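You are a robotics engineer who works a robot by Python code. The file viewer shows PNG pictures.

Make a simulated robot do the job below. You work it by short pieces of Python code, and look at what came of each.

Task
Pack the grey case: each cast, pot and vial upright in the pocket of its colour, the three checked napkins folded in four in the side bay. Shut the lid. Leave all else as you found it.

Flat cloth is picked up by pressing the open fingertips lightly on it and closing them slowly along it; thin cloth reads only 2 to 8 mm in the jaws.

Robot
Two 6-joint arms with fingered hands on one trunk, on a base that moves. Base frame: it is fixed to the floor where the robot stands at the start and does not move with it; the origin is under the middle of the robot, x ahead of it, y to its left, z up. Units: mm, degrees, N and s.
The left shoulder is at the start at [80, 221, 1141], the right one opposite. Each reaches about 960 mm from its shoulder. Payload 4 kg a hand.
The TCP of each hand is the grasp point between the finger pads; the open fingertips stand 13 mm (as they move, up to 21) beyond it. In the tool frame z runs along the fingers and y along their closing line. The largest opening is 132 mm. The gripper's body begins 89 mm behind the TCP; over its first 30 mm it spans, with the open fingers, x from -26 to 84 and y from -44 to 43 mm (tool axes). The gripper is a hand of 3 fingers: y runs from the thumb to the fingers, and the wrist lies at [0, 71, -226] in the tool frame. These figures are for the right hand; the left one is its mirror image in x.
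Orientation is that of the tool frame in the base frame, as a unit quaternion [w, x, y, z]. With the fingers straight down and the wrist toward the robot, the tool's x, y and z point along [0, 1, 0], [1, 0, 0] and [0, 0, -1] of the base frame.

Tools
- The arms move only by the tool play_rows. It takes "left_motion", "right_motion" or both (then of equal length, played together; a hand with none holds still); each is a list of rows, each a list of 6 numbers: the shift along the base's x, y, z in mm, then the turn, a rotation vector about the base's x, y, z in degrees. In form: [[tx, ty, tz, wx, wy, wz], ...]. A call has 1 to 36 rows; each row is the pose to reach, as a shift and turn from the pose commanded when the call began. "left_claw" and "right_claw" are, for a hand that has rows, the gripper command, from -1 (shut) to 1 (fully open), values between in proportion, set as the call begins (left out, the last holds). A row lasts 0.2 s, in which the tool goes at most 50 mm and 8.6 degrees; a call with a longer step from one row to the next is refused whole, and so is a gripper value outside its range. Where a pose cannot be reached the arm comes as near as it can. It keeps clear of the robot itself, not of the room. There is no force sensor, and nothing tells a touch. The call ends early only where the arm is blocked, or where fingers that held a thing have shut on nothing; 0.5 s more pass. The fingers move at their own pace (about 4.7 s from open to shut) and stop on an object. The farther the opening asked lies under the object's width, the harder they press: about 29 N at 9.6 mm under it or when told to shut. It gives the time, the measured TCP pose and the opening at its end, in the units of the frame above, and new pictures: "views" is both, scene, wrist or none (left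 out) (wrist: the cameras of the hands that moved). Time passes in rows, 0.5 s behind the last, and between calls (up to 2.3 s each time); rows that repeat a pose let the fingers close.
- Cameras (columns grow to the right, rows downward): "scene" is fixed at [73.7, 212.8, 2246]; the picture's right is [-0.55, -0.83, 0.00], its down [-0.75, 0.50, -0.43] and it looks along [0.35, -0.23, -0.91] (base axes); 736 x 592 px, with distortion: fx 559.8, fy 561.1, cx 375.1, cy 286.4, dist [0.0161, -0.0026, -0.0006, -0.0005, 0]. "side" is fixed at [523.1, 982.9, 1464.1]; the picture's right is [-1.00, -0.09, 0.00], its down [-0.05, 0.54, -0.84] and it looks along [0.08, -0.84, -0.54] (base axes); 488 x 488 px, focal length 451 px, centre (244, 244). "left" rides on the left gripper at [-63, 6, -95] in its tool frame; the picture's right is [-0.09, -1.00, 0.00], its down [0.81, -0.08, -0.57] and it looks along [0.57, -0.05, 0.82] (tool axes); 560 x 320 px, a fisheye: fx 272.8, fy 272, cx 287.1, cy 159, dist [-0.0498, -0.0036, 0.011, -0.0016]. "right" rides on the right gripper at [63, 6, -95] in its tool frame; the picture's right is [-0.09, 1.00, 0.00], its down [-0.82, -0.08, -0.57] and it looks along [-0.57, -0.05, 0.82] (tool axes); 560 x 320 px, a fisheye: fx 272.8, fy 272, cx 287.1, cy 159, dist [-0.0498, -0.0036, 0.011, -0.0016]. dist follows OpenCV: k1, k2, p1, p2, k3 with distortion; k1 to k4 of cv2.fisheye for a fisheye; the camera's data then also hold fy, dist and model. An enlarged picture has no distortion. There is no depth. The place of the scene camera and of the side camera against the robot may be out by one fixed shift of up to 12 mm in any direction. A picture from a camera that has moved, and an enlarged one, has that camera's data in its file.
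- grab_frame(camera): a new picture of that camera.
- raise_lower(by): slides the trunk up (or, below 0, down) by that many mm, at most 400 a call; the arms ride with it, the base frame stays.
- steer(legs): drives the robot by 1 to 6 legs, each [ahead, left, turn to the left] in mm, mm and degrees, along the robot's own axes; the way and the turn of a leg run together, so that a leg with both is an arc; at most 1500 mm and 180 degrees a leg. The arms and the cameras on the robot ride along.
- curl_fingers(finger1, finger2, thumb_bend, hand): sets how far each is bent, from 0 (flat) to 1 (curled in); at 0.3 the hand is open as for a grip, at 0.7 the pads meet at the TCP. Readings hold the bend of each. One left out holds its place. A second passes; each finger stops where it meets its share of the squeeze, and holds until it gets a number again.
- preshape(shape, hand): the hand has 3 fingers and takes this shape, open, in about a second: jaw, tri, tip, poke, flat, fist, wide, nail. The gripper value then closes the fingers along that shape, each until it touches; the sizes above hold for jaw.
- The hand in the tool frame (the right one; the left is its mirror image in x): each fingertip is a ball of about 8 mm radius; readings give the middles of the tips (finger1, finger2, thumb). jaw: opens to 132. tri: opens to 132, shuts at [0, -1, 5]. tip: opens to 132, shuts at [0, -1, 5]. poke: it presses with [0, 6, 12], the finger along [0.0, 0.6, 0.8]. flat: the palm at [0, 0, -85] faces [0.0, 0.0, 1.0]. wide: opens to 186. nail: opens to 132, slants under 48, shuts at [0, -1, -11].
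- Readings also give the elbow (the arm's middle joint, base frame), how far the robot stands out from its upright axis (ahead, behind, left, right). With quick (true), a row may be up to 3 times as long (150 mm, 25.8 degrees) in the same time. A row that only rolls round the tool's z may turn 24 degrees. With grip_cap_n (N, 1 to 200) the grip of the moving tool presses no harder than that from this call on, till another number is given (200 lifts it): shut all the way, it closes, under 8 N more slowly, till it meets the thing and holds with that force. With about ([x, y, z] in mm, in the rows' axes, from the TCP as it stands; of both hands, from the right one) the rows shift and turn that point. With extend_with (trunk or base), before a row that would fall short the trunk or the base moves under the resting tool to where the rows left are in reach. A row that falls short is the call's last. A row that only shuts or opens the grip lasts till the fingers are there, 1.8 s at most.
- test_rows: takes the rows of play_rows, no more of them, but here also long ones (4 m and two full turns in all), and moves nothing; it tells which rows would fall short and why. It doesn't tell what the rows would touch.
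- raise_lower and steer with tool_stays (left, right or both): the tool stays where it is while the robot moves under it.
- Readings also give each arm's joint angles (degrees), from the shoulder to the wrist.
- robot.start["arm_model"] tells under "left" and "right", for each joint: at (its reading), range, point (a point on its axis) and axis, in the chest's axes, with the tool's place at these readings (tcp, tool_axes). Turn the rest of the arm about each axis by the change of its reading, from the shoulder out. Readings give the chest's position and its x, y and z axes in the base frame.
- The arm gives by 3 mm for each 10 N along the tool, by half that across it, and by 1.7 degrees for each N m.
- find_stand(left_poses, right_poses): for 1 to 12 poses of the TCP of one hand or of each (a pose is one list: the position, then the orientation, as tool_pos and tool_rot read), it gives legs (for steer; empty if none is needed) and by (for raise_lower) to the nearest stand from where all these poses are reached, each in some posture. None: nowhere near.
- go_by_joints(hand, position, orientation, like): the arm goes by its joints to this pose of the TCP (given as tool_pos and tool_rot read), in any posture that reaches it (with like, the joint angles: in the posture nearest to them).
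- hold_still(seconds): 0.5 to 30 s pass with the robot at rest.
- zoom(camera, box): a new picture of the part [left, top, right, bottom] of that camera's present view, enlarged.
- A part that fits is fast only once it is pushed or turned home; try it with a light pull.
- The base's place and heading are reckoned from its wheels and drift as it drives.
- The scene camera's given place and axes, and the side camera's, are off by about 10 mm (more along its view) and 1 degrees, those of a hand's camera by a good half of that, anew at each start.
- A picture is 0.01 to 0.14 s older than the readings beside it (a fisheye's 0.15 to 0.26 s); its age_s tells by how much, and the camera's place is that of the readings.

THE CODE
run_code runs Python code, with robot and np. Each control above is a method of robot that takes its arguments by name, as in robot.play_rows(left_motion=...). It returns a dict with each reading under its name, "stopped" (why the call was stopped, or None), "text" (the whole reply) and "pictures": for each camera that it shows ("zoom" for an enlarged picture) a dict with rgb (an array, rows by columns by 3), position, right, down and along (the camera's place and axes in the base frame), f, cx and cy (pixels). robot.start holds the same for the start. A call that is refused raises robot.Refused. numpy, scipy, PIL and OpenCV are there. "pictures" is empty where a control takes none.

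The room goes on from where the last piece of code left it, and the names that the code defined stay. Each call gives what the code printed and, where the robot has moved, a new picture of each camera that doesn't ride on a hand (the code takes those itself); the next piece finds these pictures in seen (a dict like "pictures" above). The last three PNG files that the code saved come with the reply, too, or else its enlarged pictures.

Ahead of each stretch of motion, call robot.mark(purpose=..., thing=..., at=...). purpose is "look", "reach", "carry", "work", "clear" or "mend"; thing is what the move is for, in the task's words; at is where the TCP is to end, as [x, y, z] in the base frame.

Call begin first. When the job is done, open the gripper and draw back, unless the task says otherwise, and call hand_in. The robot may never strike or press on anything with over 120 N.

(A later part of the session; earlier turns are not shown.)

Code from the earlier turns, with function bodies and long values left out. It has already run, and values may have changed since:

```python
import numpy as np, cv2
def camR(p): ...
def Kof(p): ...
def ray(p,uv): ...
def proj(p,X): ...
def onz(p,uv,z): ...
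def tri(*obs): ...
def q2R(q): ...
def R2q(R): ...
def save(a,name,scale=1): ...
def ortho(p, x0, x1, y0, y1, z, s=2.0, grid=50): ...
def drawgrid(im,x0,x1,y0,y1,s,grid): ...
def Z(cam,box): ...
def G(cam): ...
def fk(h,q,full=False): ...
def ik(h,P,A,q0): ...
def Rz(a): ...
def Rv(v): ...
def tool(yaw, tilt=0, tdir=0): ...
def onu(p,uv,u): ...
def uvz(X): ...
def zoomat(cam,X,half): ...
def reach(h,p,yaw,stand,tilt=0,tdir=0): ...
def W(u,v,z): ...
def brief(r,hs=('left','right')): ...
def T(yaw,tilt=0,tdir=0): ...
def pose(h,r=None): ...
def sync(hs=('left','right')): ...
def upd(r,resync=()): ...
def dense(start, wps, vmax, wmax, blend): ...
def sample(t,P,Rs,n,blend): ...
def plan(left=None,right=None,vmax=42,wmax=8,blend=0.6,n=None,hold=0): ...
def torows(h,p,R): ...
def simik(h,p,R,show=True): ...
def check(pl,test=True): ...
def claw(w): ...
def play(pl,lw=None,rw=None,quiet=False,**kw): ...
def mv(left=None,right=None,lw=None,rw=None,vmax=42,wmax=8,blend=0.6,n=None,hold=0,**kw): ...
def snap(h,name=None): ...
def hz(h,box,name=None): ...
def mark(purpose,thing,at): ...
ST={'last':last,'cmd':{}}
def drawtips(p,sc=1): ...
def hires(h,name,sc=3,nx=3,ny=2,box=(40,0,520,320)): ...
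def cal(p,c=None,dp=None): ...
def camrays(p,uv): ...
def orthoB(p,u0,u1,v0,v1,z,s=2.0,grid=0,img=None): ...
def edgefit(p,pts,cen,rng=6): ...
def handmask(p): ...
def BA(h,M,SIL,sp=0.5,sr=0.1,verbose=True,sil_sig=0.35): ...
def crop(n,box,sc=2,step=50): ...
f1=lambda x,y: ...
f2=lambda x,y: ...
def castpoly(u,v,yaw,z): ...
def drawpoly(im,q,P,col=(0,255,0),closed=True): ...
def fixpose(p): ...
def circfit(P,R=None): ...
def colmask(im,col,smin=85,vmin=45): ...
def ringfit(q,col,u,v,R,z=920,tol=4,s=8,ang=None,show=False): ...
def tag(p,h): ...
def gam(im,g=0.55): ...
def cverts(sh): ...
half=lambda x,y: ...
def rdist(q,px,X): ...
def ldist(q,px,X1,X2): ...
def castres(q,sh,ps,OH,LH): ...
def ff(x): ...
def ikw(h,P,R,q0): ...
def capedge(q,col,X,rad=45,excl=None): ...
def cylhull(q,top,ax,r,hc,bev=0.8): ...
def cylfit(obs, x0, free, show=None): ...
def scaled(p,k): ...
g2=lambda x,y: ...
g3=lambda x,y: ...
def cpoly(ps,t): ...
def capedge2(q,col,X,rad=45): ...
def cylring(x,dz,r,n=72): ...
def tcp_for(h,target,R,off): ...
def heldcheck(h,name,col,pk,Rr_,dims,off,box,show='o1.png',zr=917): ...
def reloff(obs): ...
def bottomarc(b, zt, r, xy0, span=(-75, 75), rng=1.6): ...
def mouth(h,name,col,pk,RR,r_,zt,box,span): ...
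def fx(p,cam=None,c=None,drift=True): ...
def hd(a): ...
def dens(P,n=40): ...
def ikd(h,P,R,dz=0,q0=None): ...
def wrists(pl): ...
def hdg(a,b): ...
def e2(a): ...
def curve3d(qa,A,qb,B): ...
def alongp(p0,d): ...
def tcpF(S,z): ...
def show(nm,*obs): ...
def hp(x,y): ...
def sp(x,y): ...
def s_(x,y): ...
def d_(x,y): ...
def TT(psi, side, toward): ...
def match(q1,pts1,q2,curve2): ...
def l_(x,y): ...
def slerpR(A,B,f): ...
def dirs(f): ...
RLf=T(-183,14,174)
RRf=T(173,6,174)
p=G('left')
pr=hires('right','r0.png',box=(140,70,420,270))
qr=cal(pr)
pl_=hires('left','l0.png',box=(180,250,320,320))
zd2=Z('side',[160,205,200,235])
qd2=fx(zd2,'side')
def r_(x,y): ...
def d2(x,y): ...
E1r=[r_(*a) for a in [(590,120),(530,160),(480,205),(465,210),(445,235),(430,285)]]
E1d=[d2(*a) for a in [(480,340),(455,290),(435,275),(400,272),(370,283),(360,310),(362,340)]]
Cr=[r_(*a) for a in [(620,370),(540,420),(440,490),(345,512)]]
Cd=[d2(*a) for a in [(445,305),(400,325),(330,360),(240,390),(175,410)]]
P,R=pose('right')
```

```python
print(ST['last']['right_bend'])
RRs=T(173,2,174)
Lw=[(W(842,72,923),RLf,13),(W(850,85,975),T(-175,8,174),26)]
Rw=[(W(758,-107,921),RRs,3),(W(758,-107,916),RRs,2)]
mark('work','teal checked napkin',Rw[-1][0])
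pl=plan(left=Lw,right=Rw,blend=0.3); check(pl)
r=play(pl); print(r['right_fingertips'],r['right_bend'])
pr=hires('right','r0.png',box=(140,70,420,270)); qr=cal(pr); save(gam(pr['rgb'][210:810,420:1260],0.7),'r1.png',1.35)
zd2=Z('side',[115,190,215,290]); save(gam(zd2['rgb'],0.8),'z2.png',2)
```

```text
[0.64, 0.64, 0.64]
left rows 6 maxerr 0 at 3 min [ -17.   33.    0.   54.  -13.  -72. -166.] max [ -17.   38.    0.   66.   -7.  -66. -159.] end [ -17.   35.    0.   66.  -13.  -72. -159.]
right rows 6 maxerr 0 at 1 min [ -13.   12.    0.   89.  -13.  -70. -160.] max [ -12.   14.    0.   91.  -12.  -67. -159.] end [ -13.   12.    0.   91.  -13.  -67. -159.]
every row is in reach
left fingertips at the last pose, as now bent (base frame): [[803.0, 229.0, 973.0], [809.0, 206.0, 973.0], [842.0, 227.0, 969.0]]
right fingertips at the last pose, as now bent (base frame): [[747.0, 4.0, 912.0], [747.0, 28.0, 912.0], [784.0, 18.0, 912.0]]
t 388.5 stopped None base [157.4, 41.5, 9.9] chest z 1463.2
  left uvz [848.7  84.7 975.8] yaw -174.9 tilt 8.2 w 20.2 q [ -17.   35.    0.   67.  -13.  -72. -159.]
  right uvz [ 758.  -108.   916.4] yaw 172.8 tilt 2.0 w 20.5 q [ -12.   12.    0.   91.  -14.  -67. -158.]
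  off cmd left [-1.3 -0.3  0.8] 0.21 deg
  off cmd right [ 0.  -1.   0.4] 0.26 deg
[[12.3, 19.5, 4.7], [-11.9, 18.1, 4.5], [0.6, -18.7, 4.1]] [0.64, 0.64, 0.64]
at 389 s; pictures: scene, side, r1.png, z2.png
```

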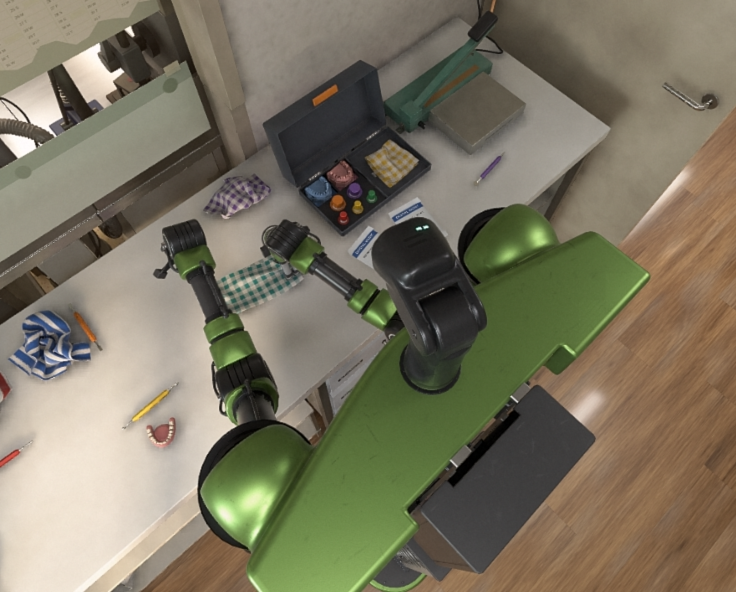

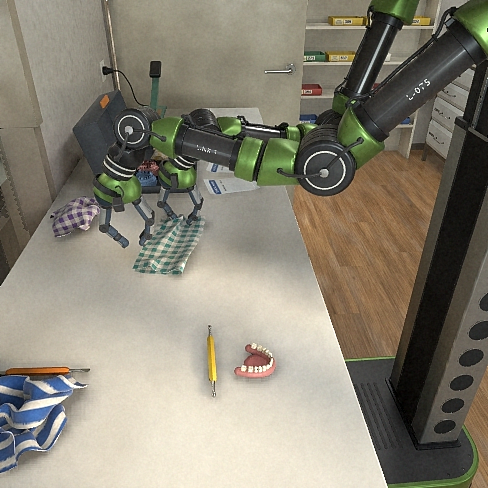

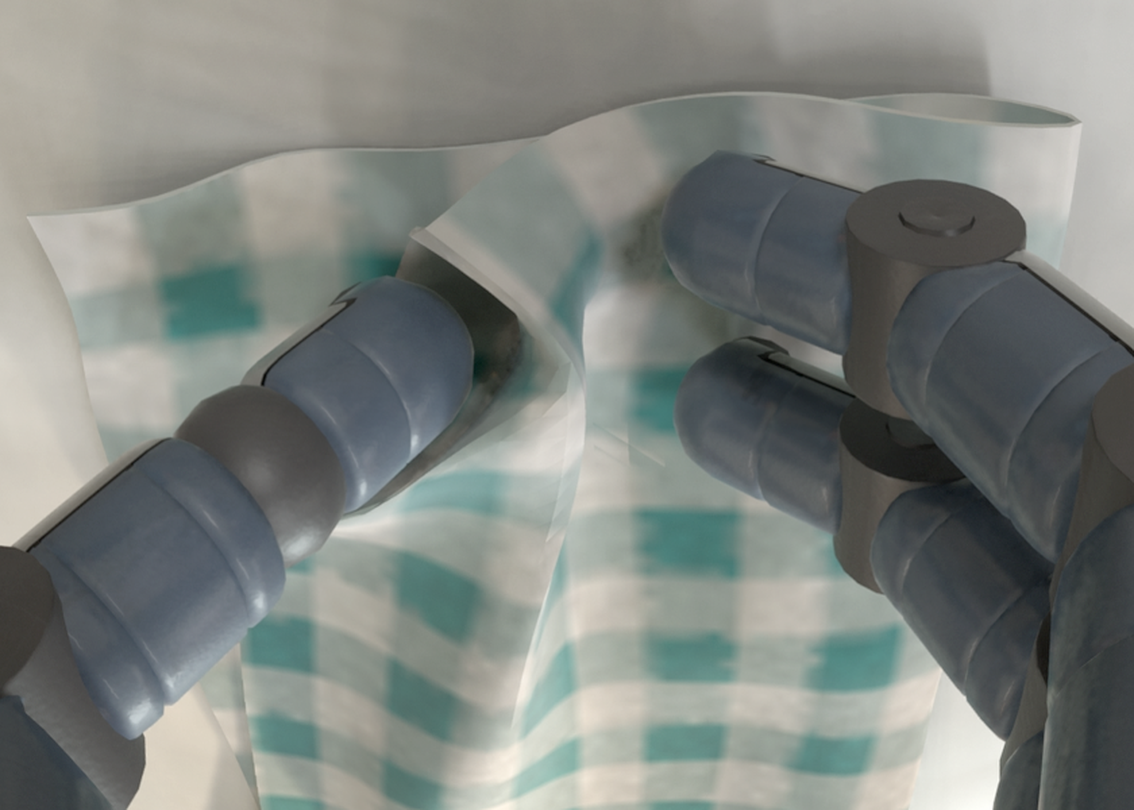

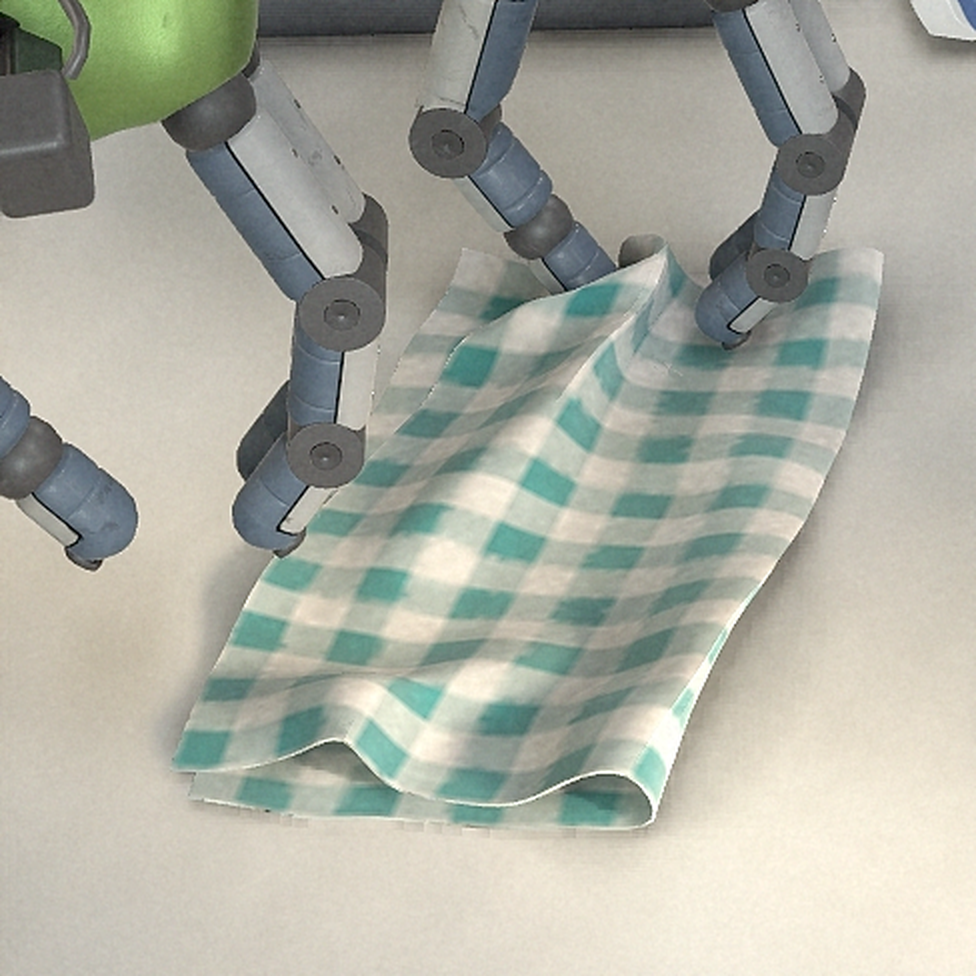

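```python
r=mv(right=[(W(756,-107,913.5),RRs)],n=1,grip_cap_n=30)
r=robot.curl_fingers(thumb_bend=0.47,hand='right'); upd(r); brief(r,('right',)); print(r['right_fingertips'],r['right_bend'])
pr=hires('right','r0.png',box=(100,70,420,270)); qr=cal(pr); save(gam(pr['rgb'][210:810,300:1260],0.7),'r1.png',1.15)
zd2=Z('side',[115,190,215,290]); save(gam(zd2['rgb'],0.8),'z2.png',2)
```

```text
t 389.2 stopped None base [157.4, 41.5, 9.9] chest z 1463.3
  right uvz [ 756.  -107.4  915.7] yaw 172.8 tilt 1.7 w 20.6 q [ -13.   12.    0.   92.  -14.  -67. -158.]
  off cmd right [-0.  -0.4  2.2] 0.38 deg
t 390.1 stopped None base [157.4, 41.5, 9.9] chest z 1463.2
  right uvz [ 756.  -107.6  915.8] yaw 172.8 tilt 1.5 w 49.8 q [ -13.   12.    0.   92.  -14.  -67. -158.]
[[12.1, 18.2, 5.1], [-11.9, 18.1, 4.5], [0.4, -45.6, 4.2]] [0.64, 0.64, 0.48]
at 390 s; pictures: scene, side, r1.png, z2.png
```

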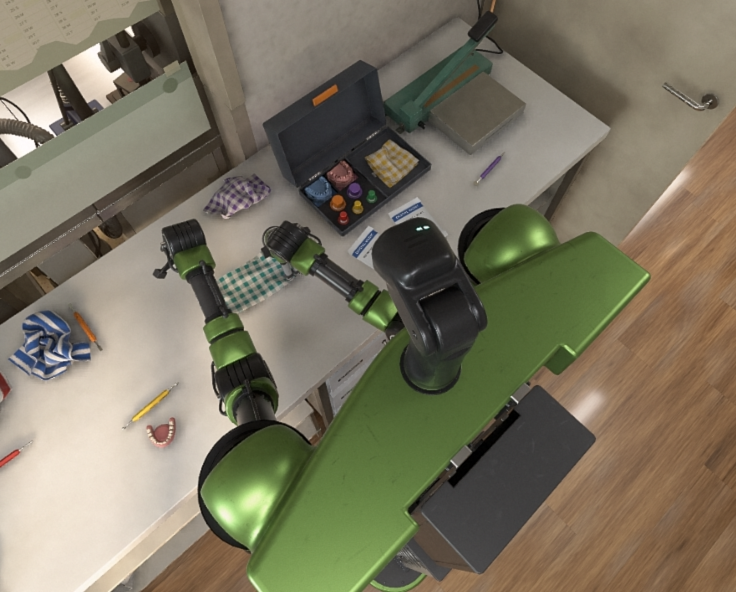

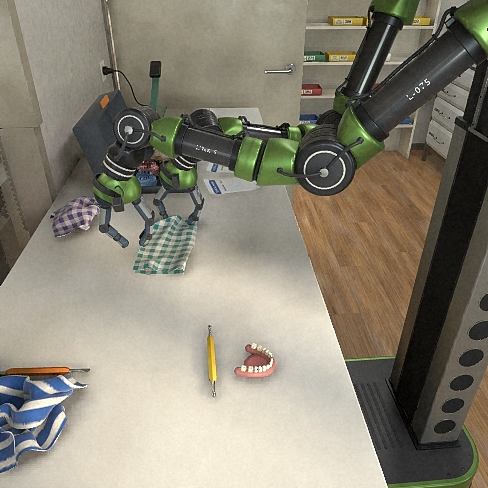

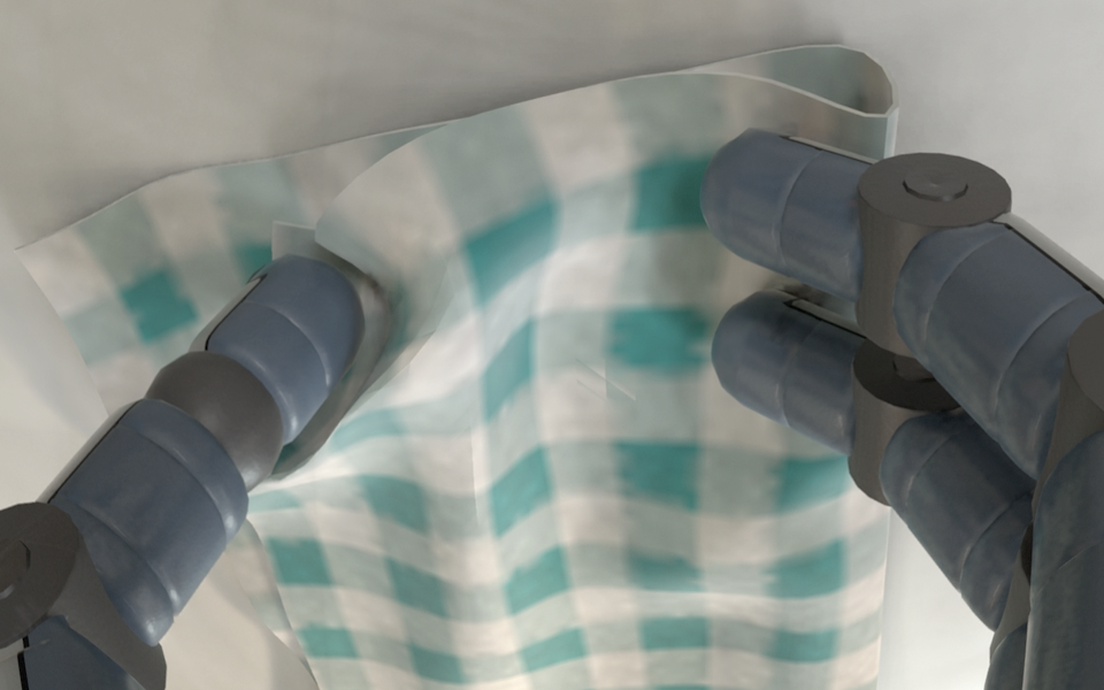

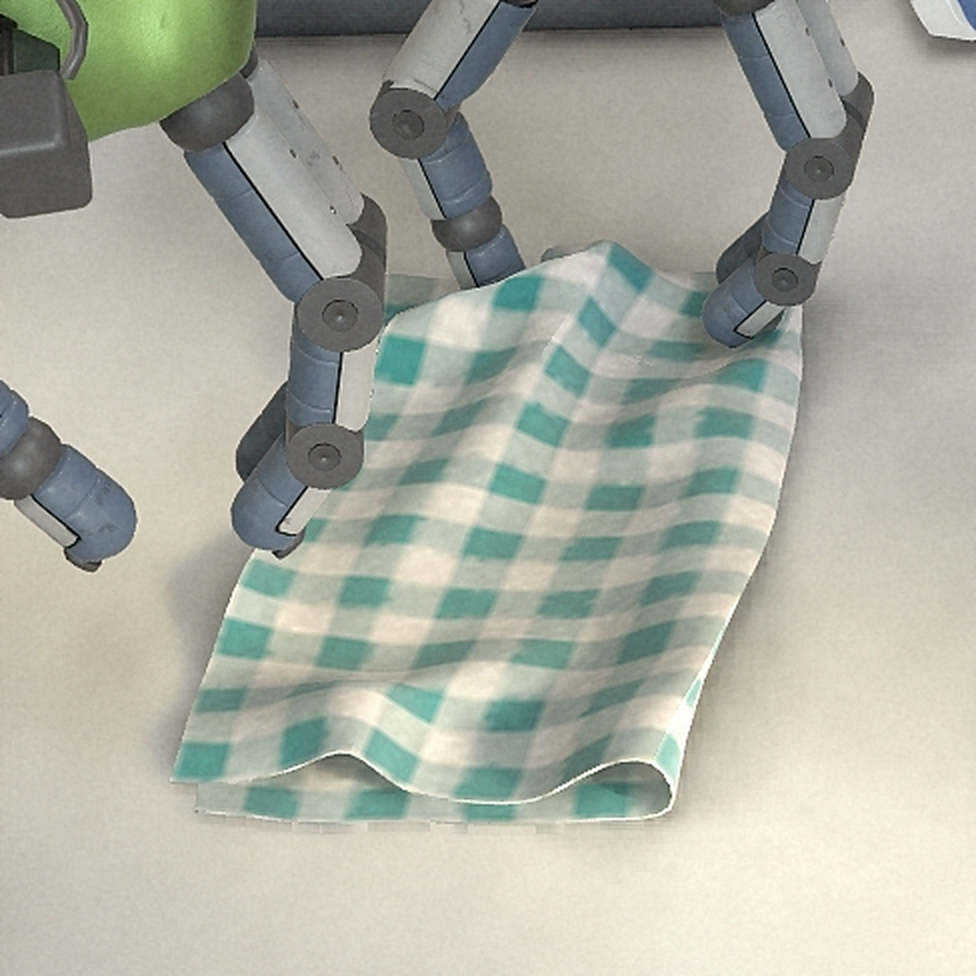

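```python
RRs=T(173,1.2,-6)
r=mv(right=[(W(756,-107,912),RRs)],n=2)
print(r['right_fingertips'])
r=robot.curl_fingers(thumb_bend=0.30,hand='right'); upd(r); brief(r,('right',)); print(r['right_fingertips'],r['right_bend'])
pr=hires('right','r0.png',box=(80,70,420,270)); qr=cal(pr); save(gam(pr['rgb'][210:810,240:1260],0.7),'r1.png',1.1)
zd2=Z('side',[115,190,215,290]); save(gam(zd2['rgb'],0.8),'z2.png',2)
```

```text
t 391.0 stopped None base [157.4, 41.5, 9.9] chest z 1463.3
  right uvz [ 755.9 -107.4  915.3] yaw 172.8 tilt 1.2 w 50.4 q [ -13.   10.    0.   93.  -15.  -64. -157.]
  off cmd right [-0.1 -0.4  3.3] 0.38 deg
[[12.1, 18.2, 5.1], [-11.9, 18.1, 4.5], [-0.1, -46.4, 4.0]]
t 392.3 stopped None base [157.4, 41.5, 9.9] chest z 1463.2
  right uvz [ 755.7 -107.5  915.2] yaw 172.8 tilt 1.3 w 78.6 q [ -13.   10.    0.   93.  -15.  -64. -157.]
[[12.1, 18.2, 5.1], [-11.9, 18.1, 4.5], [-0.3, -75.3, 4.5]] [0.64, 0.64, 0.3]
at 392 s; pictures: scene, side, r1.png, z2.png
```

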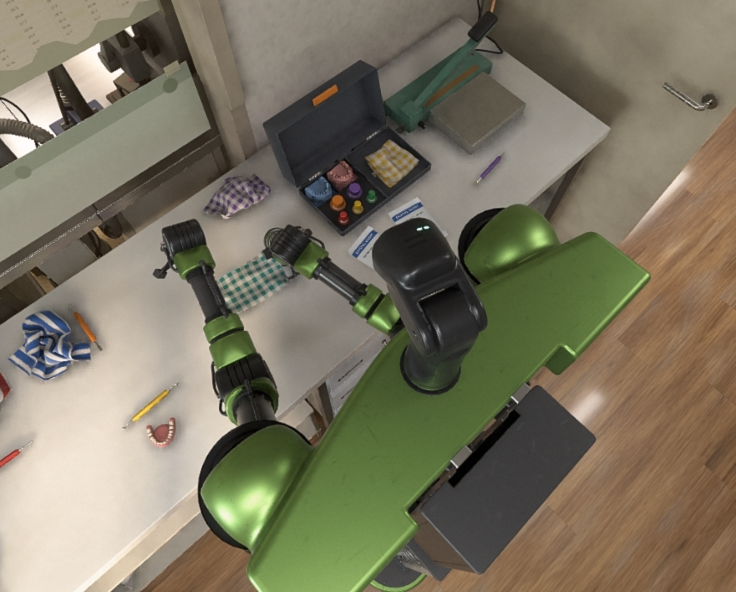

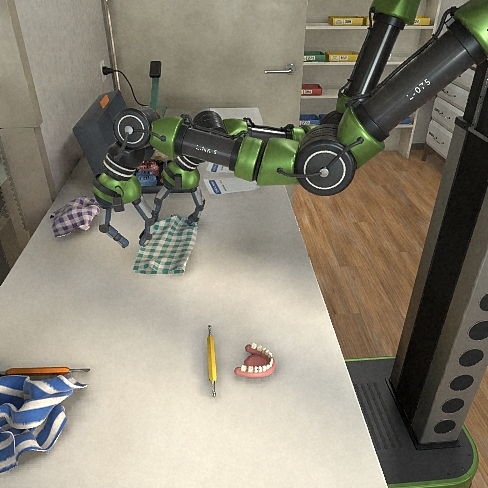

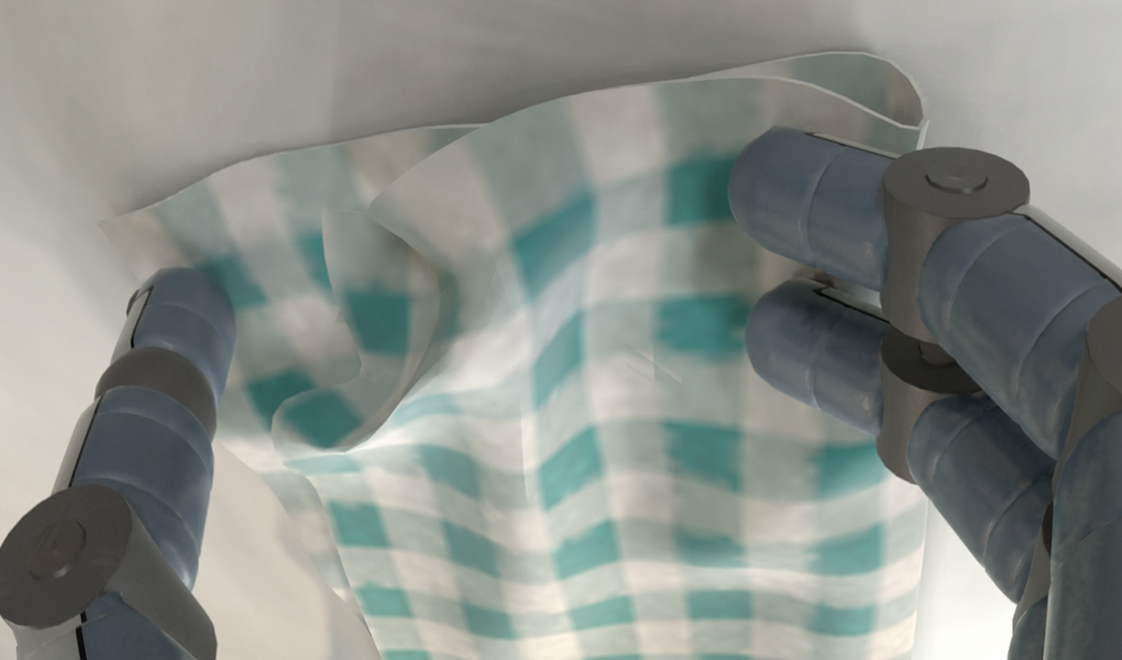

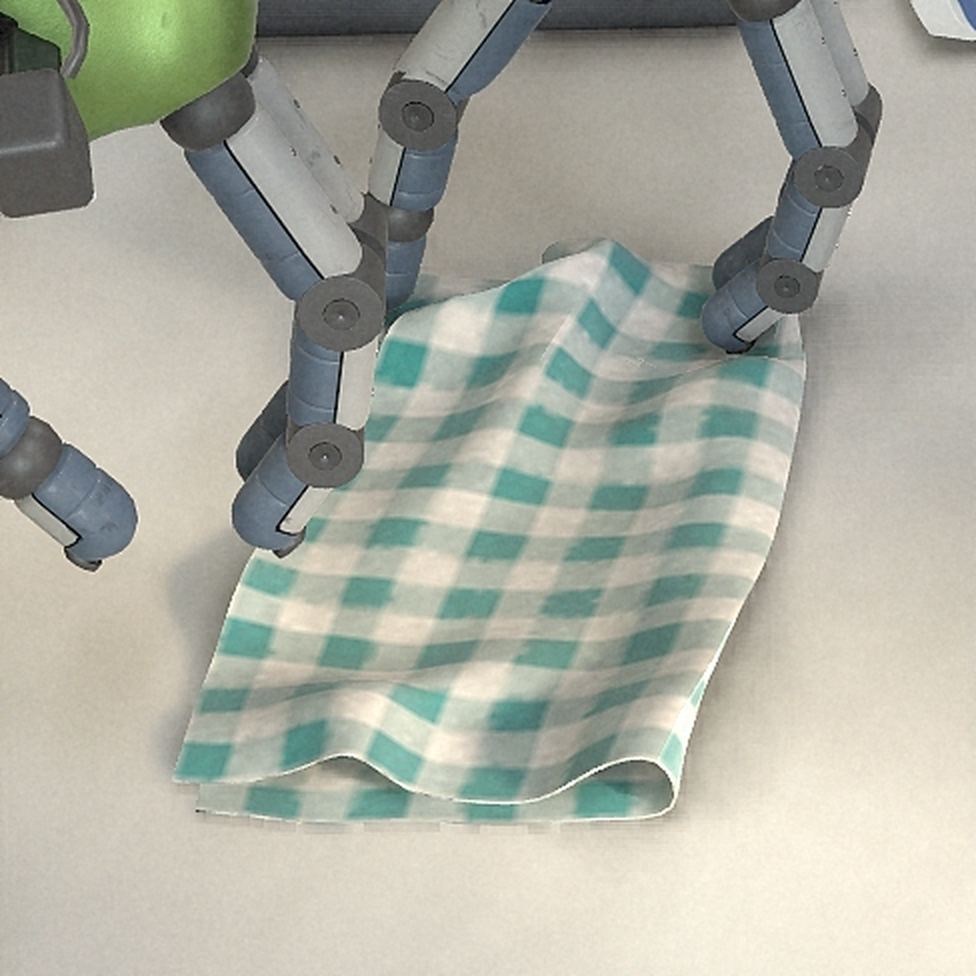

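```python
def r_(x,y): return (x/1.1+240,y/1.1+210)
for nm,a,z in [('T2',(326,210),905),('G',(342,310),905),('G2',(360,370),905),('tab end',(410,320),905),('over',(440,300),914),('overE',(370,205),914),('Wc',(100,222),902),('crest',(495,260),922),('fold',(925,125),910)]:
    print(nm,uvz(onz(qr,r_(*a),z)))
P,R=pose('right')
for t in ST['last']['right_fingertips']: print(uvz(P+R@np.array(t)))
zd2=Z('side',[150,205,200,235]); save(gam(zd2['rgb'],0.8),'z2.png',1.8)
pl_=hires('left','l0.png',box=(160,200,340,320)); save(gam(pl_['rgb'][600:960,480:1020],0.8),'l1.png',2)
```

```text
T2 [ 799.4 -125.7  905. ]
G [ 804.7 -109.2  905. ]
G2 [807.2 -97.7 905. ]
tab end [ 794.7 -105.1  905. ]
over [ 784.  -113.1  914. ]
overE [ 787.5 -128.8  914. ]
Wc [ 844.2 -133.6  902. ]
crest [ 771.2 -121.9  922. ]
fold [ 719.6 -122.2  910. ]
[ 736.2 -117.2  909.6]
[739.3 -93.4 910.4]
[ 830.5 -116.7  912.3]
at 392 s; pictures: z2.png, l1.png
```

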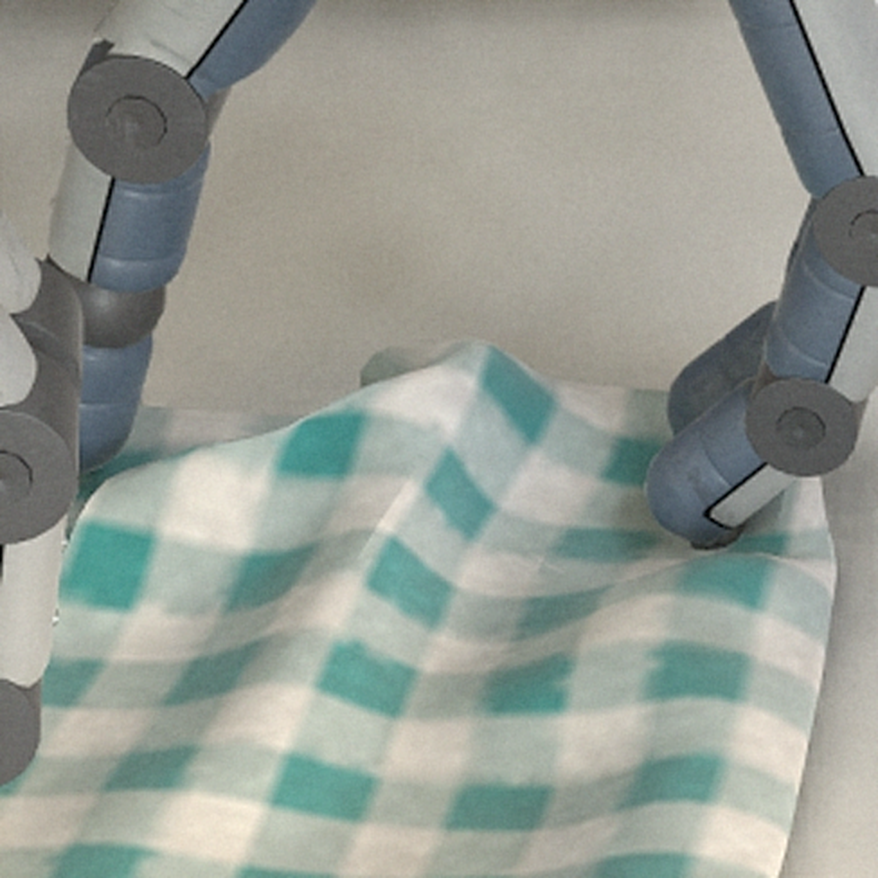

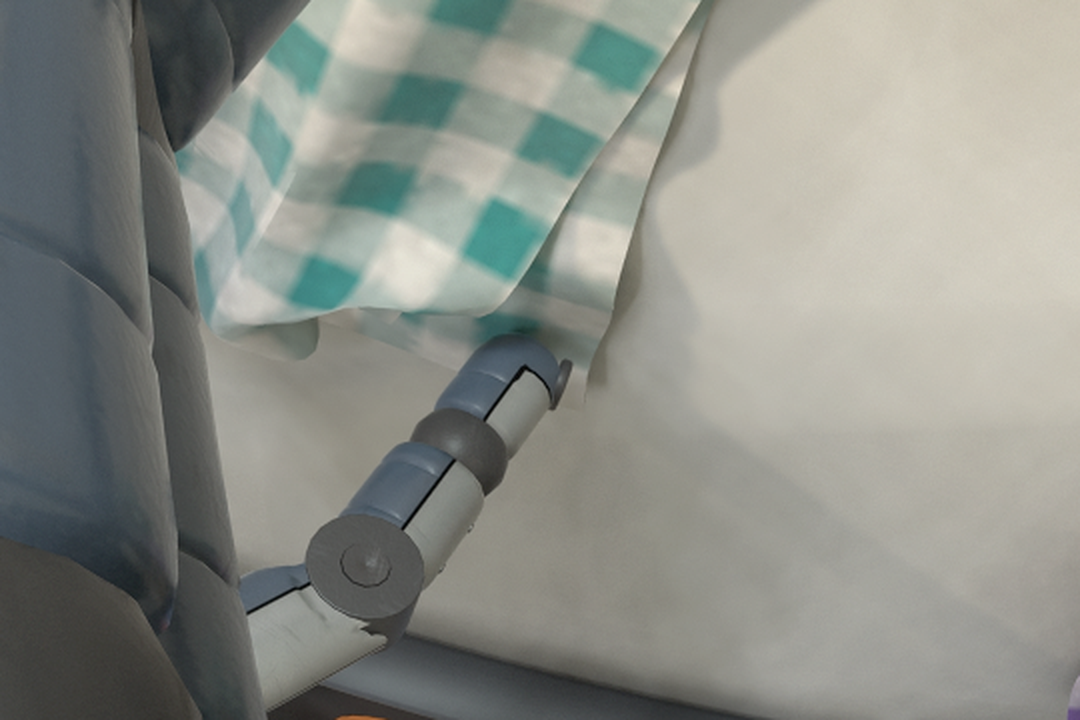

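```python
mark('mend','teal checked napkin',W(750,-107,915))
RRs=T(173,0.6,174)
r=mv(right=[(W(750,-106,925),RRs)],n=2)
r=robot.curl_fingers(thumb_bend=0.48,hand='right'); upd(r)
r=mv(right=[(W(750,-106,910.5),RRs,6)]); print(r['right_fingertips'])
P,R=pose('right'); print([uvz(P+R@np.array(t)) for t in r['right_fingertips']])
pr=hires('right','r0.png',box=(80,70,420,270)); a=gam(pr['rgb'][210:810,240:1260],0.7); save(a,'r1.png',1.1)
```

```text
t 393.1 stopped None base [157.4, 41.5, 9.9] chest z 1463.1
  right uvz [ 749.7 -106.8  925.1] yaw 172.8 tilt 0.5 w 78.9 q [ -13.   10.    0.   95.  -14.  -68. -158.]
  off cmd right [-0.3 -0.8  0.1] 0.41 deg
t 395.3 stopped None base [157.4, 41.5, 9.9] chest z 1463.4
  right uvz [ 749.7 -106.2  915. ] yaw 172.8 tilt 0.4 w 49.4 q [ -13.   10.    0.   93.  -14.  -66. -158.]
  off cmd right [-0.3 -0.2  4.5] 0.61 deg
[[12.1, 18.2, 5.1], [-11.9, 18.1, 4.5], [-0.3, -45.9, 4.2]]
[array([ 730.1, -115.9,  909.9]), array([733.2, -92.1, 910.6]), array([ 795.3, -111.7,  910.7])]
at 395 s; pictures: scene, side, r1.png
```

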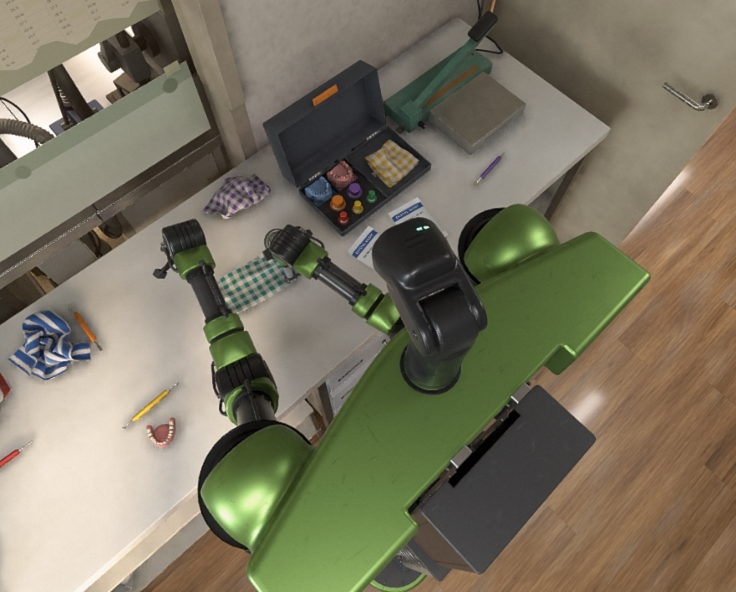

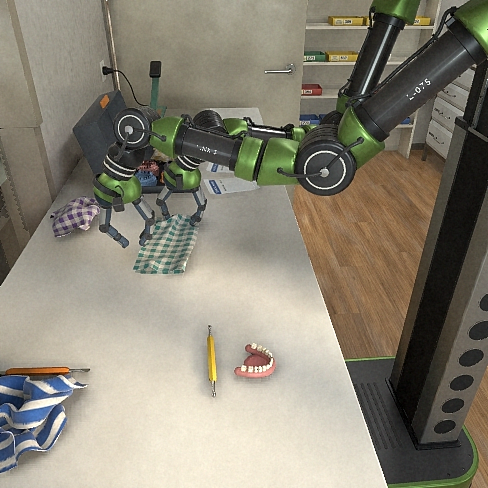

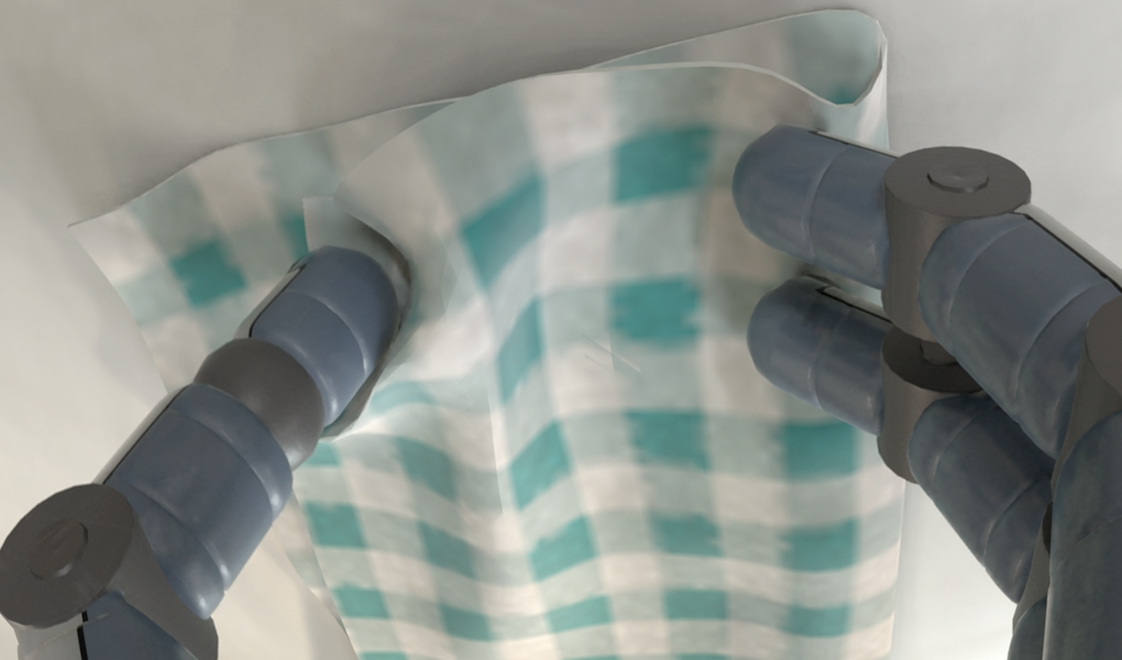

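```python
r=mv(right=[(W(750,-106,910),T(173,1.3,174))],n=1)
r=robot.curl_fingers(thumb_bend=0.28,hand='right'); upd(r); brief(r,('right',)); print(r['right_fingertips'],r['right_bend'])
pr=hires('right','r0.png',box=(60,70,420,270)); a=gam(pr['rgb'][210:810,180:1260],0.7); save(a,'r1.png',1.0)
zd2=Z('side',[115,190,215,290]); save(gam(zd2['rgb'],0.8),'z2.png',2)
```

```text
t 396.0 stopped None base [157.4, 41.5, 9.9] chest z 1463.3
  right uvz [ 750.7 -106.4  915. ] yaw 172.8 tilt 0.6 w 49.0 q [ -13.   10.    0.   93.  -14.  -66. -158.]
  off cmd right [ 0.7 -0.4  5. ] 0.78 deg
t 397.2 stopped None base [157.4, 41.5, 9.9] chest z 1463.2
  right uvz [ 750.7 -106.3  914. ] yaw 172.8 tilt 0.6 w 77.9 q [ -13.   10.    0.   93.  -14.  -66. -158.]
[[11.5, 17.3, 5.4], [-11.9, 18.1, 4.5], [-0.8, -74.8, 3.9]] [0.65, 0.64, 0.31]
at 397 s; pictures: scene, side, r1.png, z2.png
```

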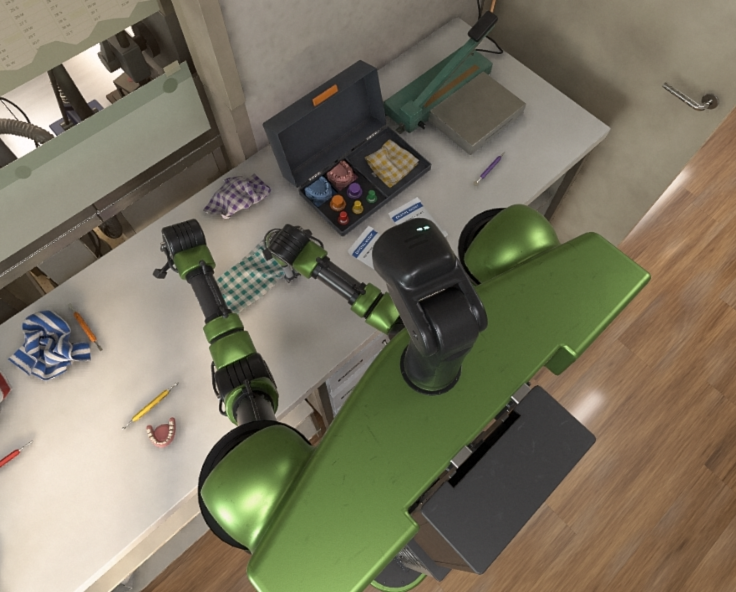

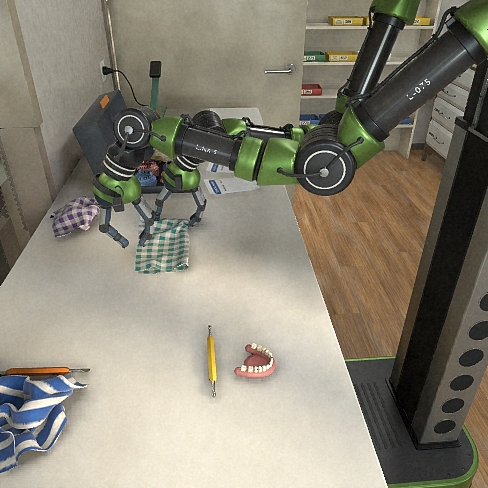

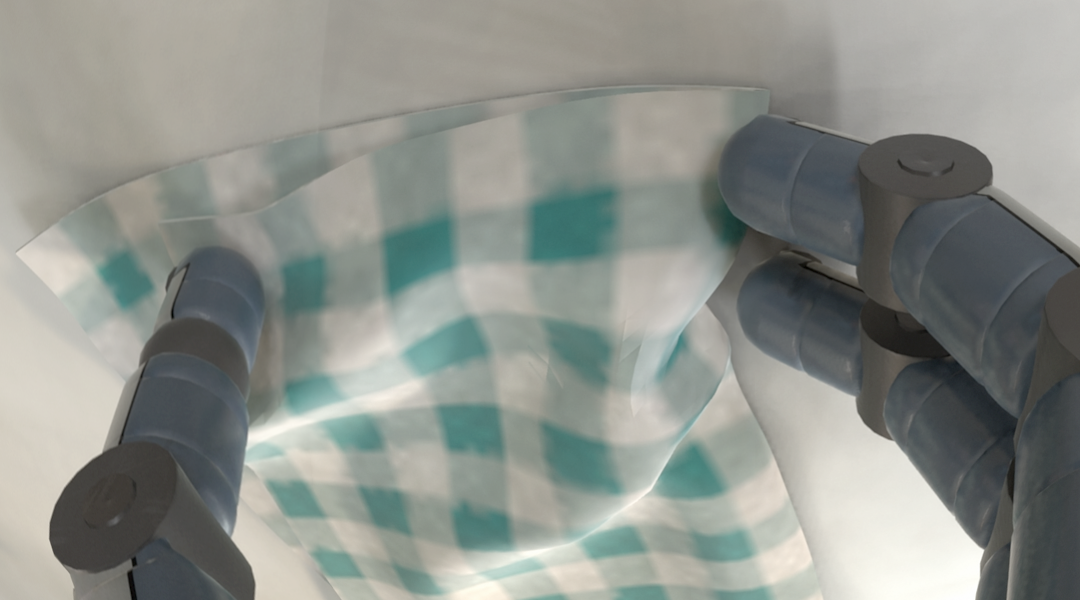

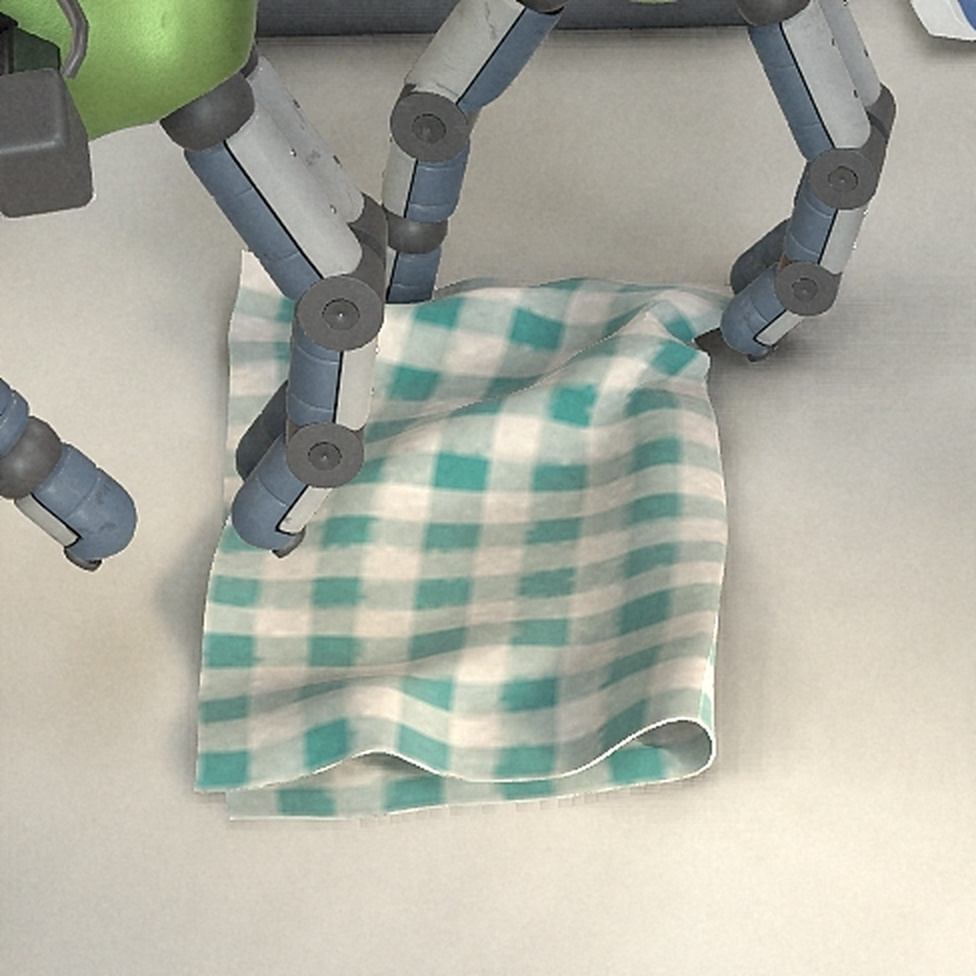

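```python
r=mv(right=[(W(752,-106,935),T(173,1,174),12),(W(790,-112,975),T(173,3,174),22)])
r=mv(right=[(W(800,-114,980),T(173,3,174))],rw=40,n=2)
pr=hires('right','r0.png',box=(100,20,420,290)); qr=cal(pr); save(gam(pr['rgb'][60:870,300:1260],0.7),'r1.png',1.1)
zd2=Z('side',[120,200,205,285]); save(gam(zd2['rgb'],0.8),'z2.png',2)
pl_=hires('left','l0.png',box=(120,100,380,320)); qlc=cal(pl_); save(gam(pl_['rgb'][300:960,360:1140],0.8),'l1.png',1.4)
```

```text
t 399.2 stopped None base [157.4, 41.5, 9.9] chest z 1463.2
  right uvz [ 789.6 -112.9  975.6] yaw 172.8 tilt 2.9 w 81.4 q [ -11.   19.    0.   92.  -11.  -75. -162.]
  off cmd right [-0.4 -0.9  0.6] 0.38 deg
t 400.2 stopped None base [157.4, 41.5, 9.9] chest z 1463.2
  right uvz [ 800.  -115.   980.5] yaw 172.8 tilt 2.9 w 58.6 q [ -10.   20.    0.   91.  -11.  -75. -162.]
  off cmd right [ 0.  -1.   0.5] 0.38 deg
at 401 s; pictures: scene, side, r1.png, z2.png, l1.png
```

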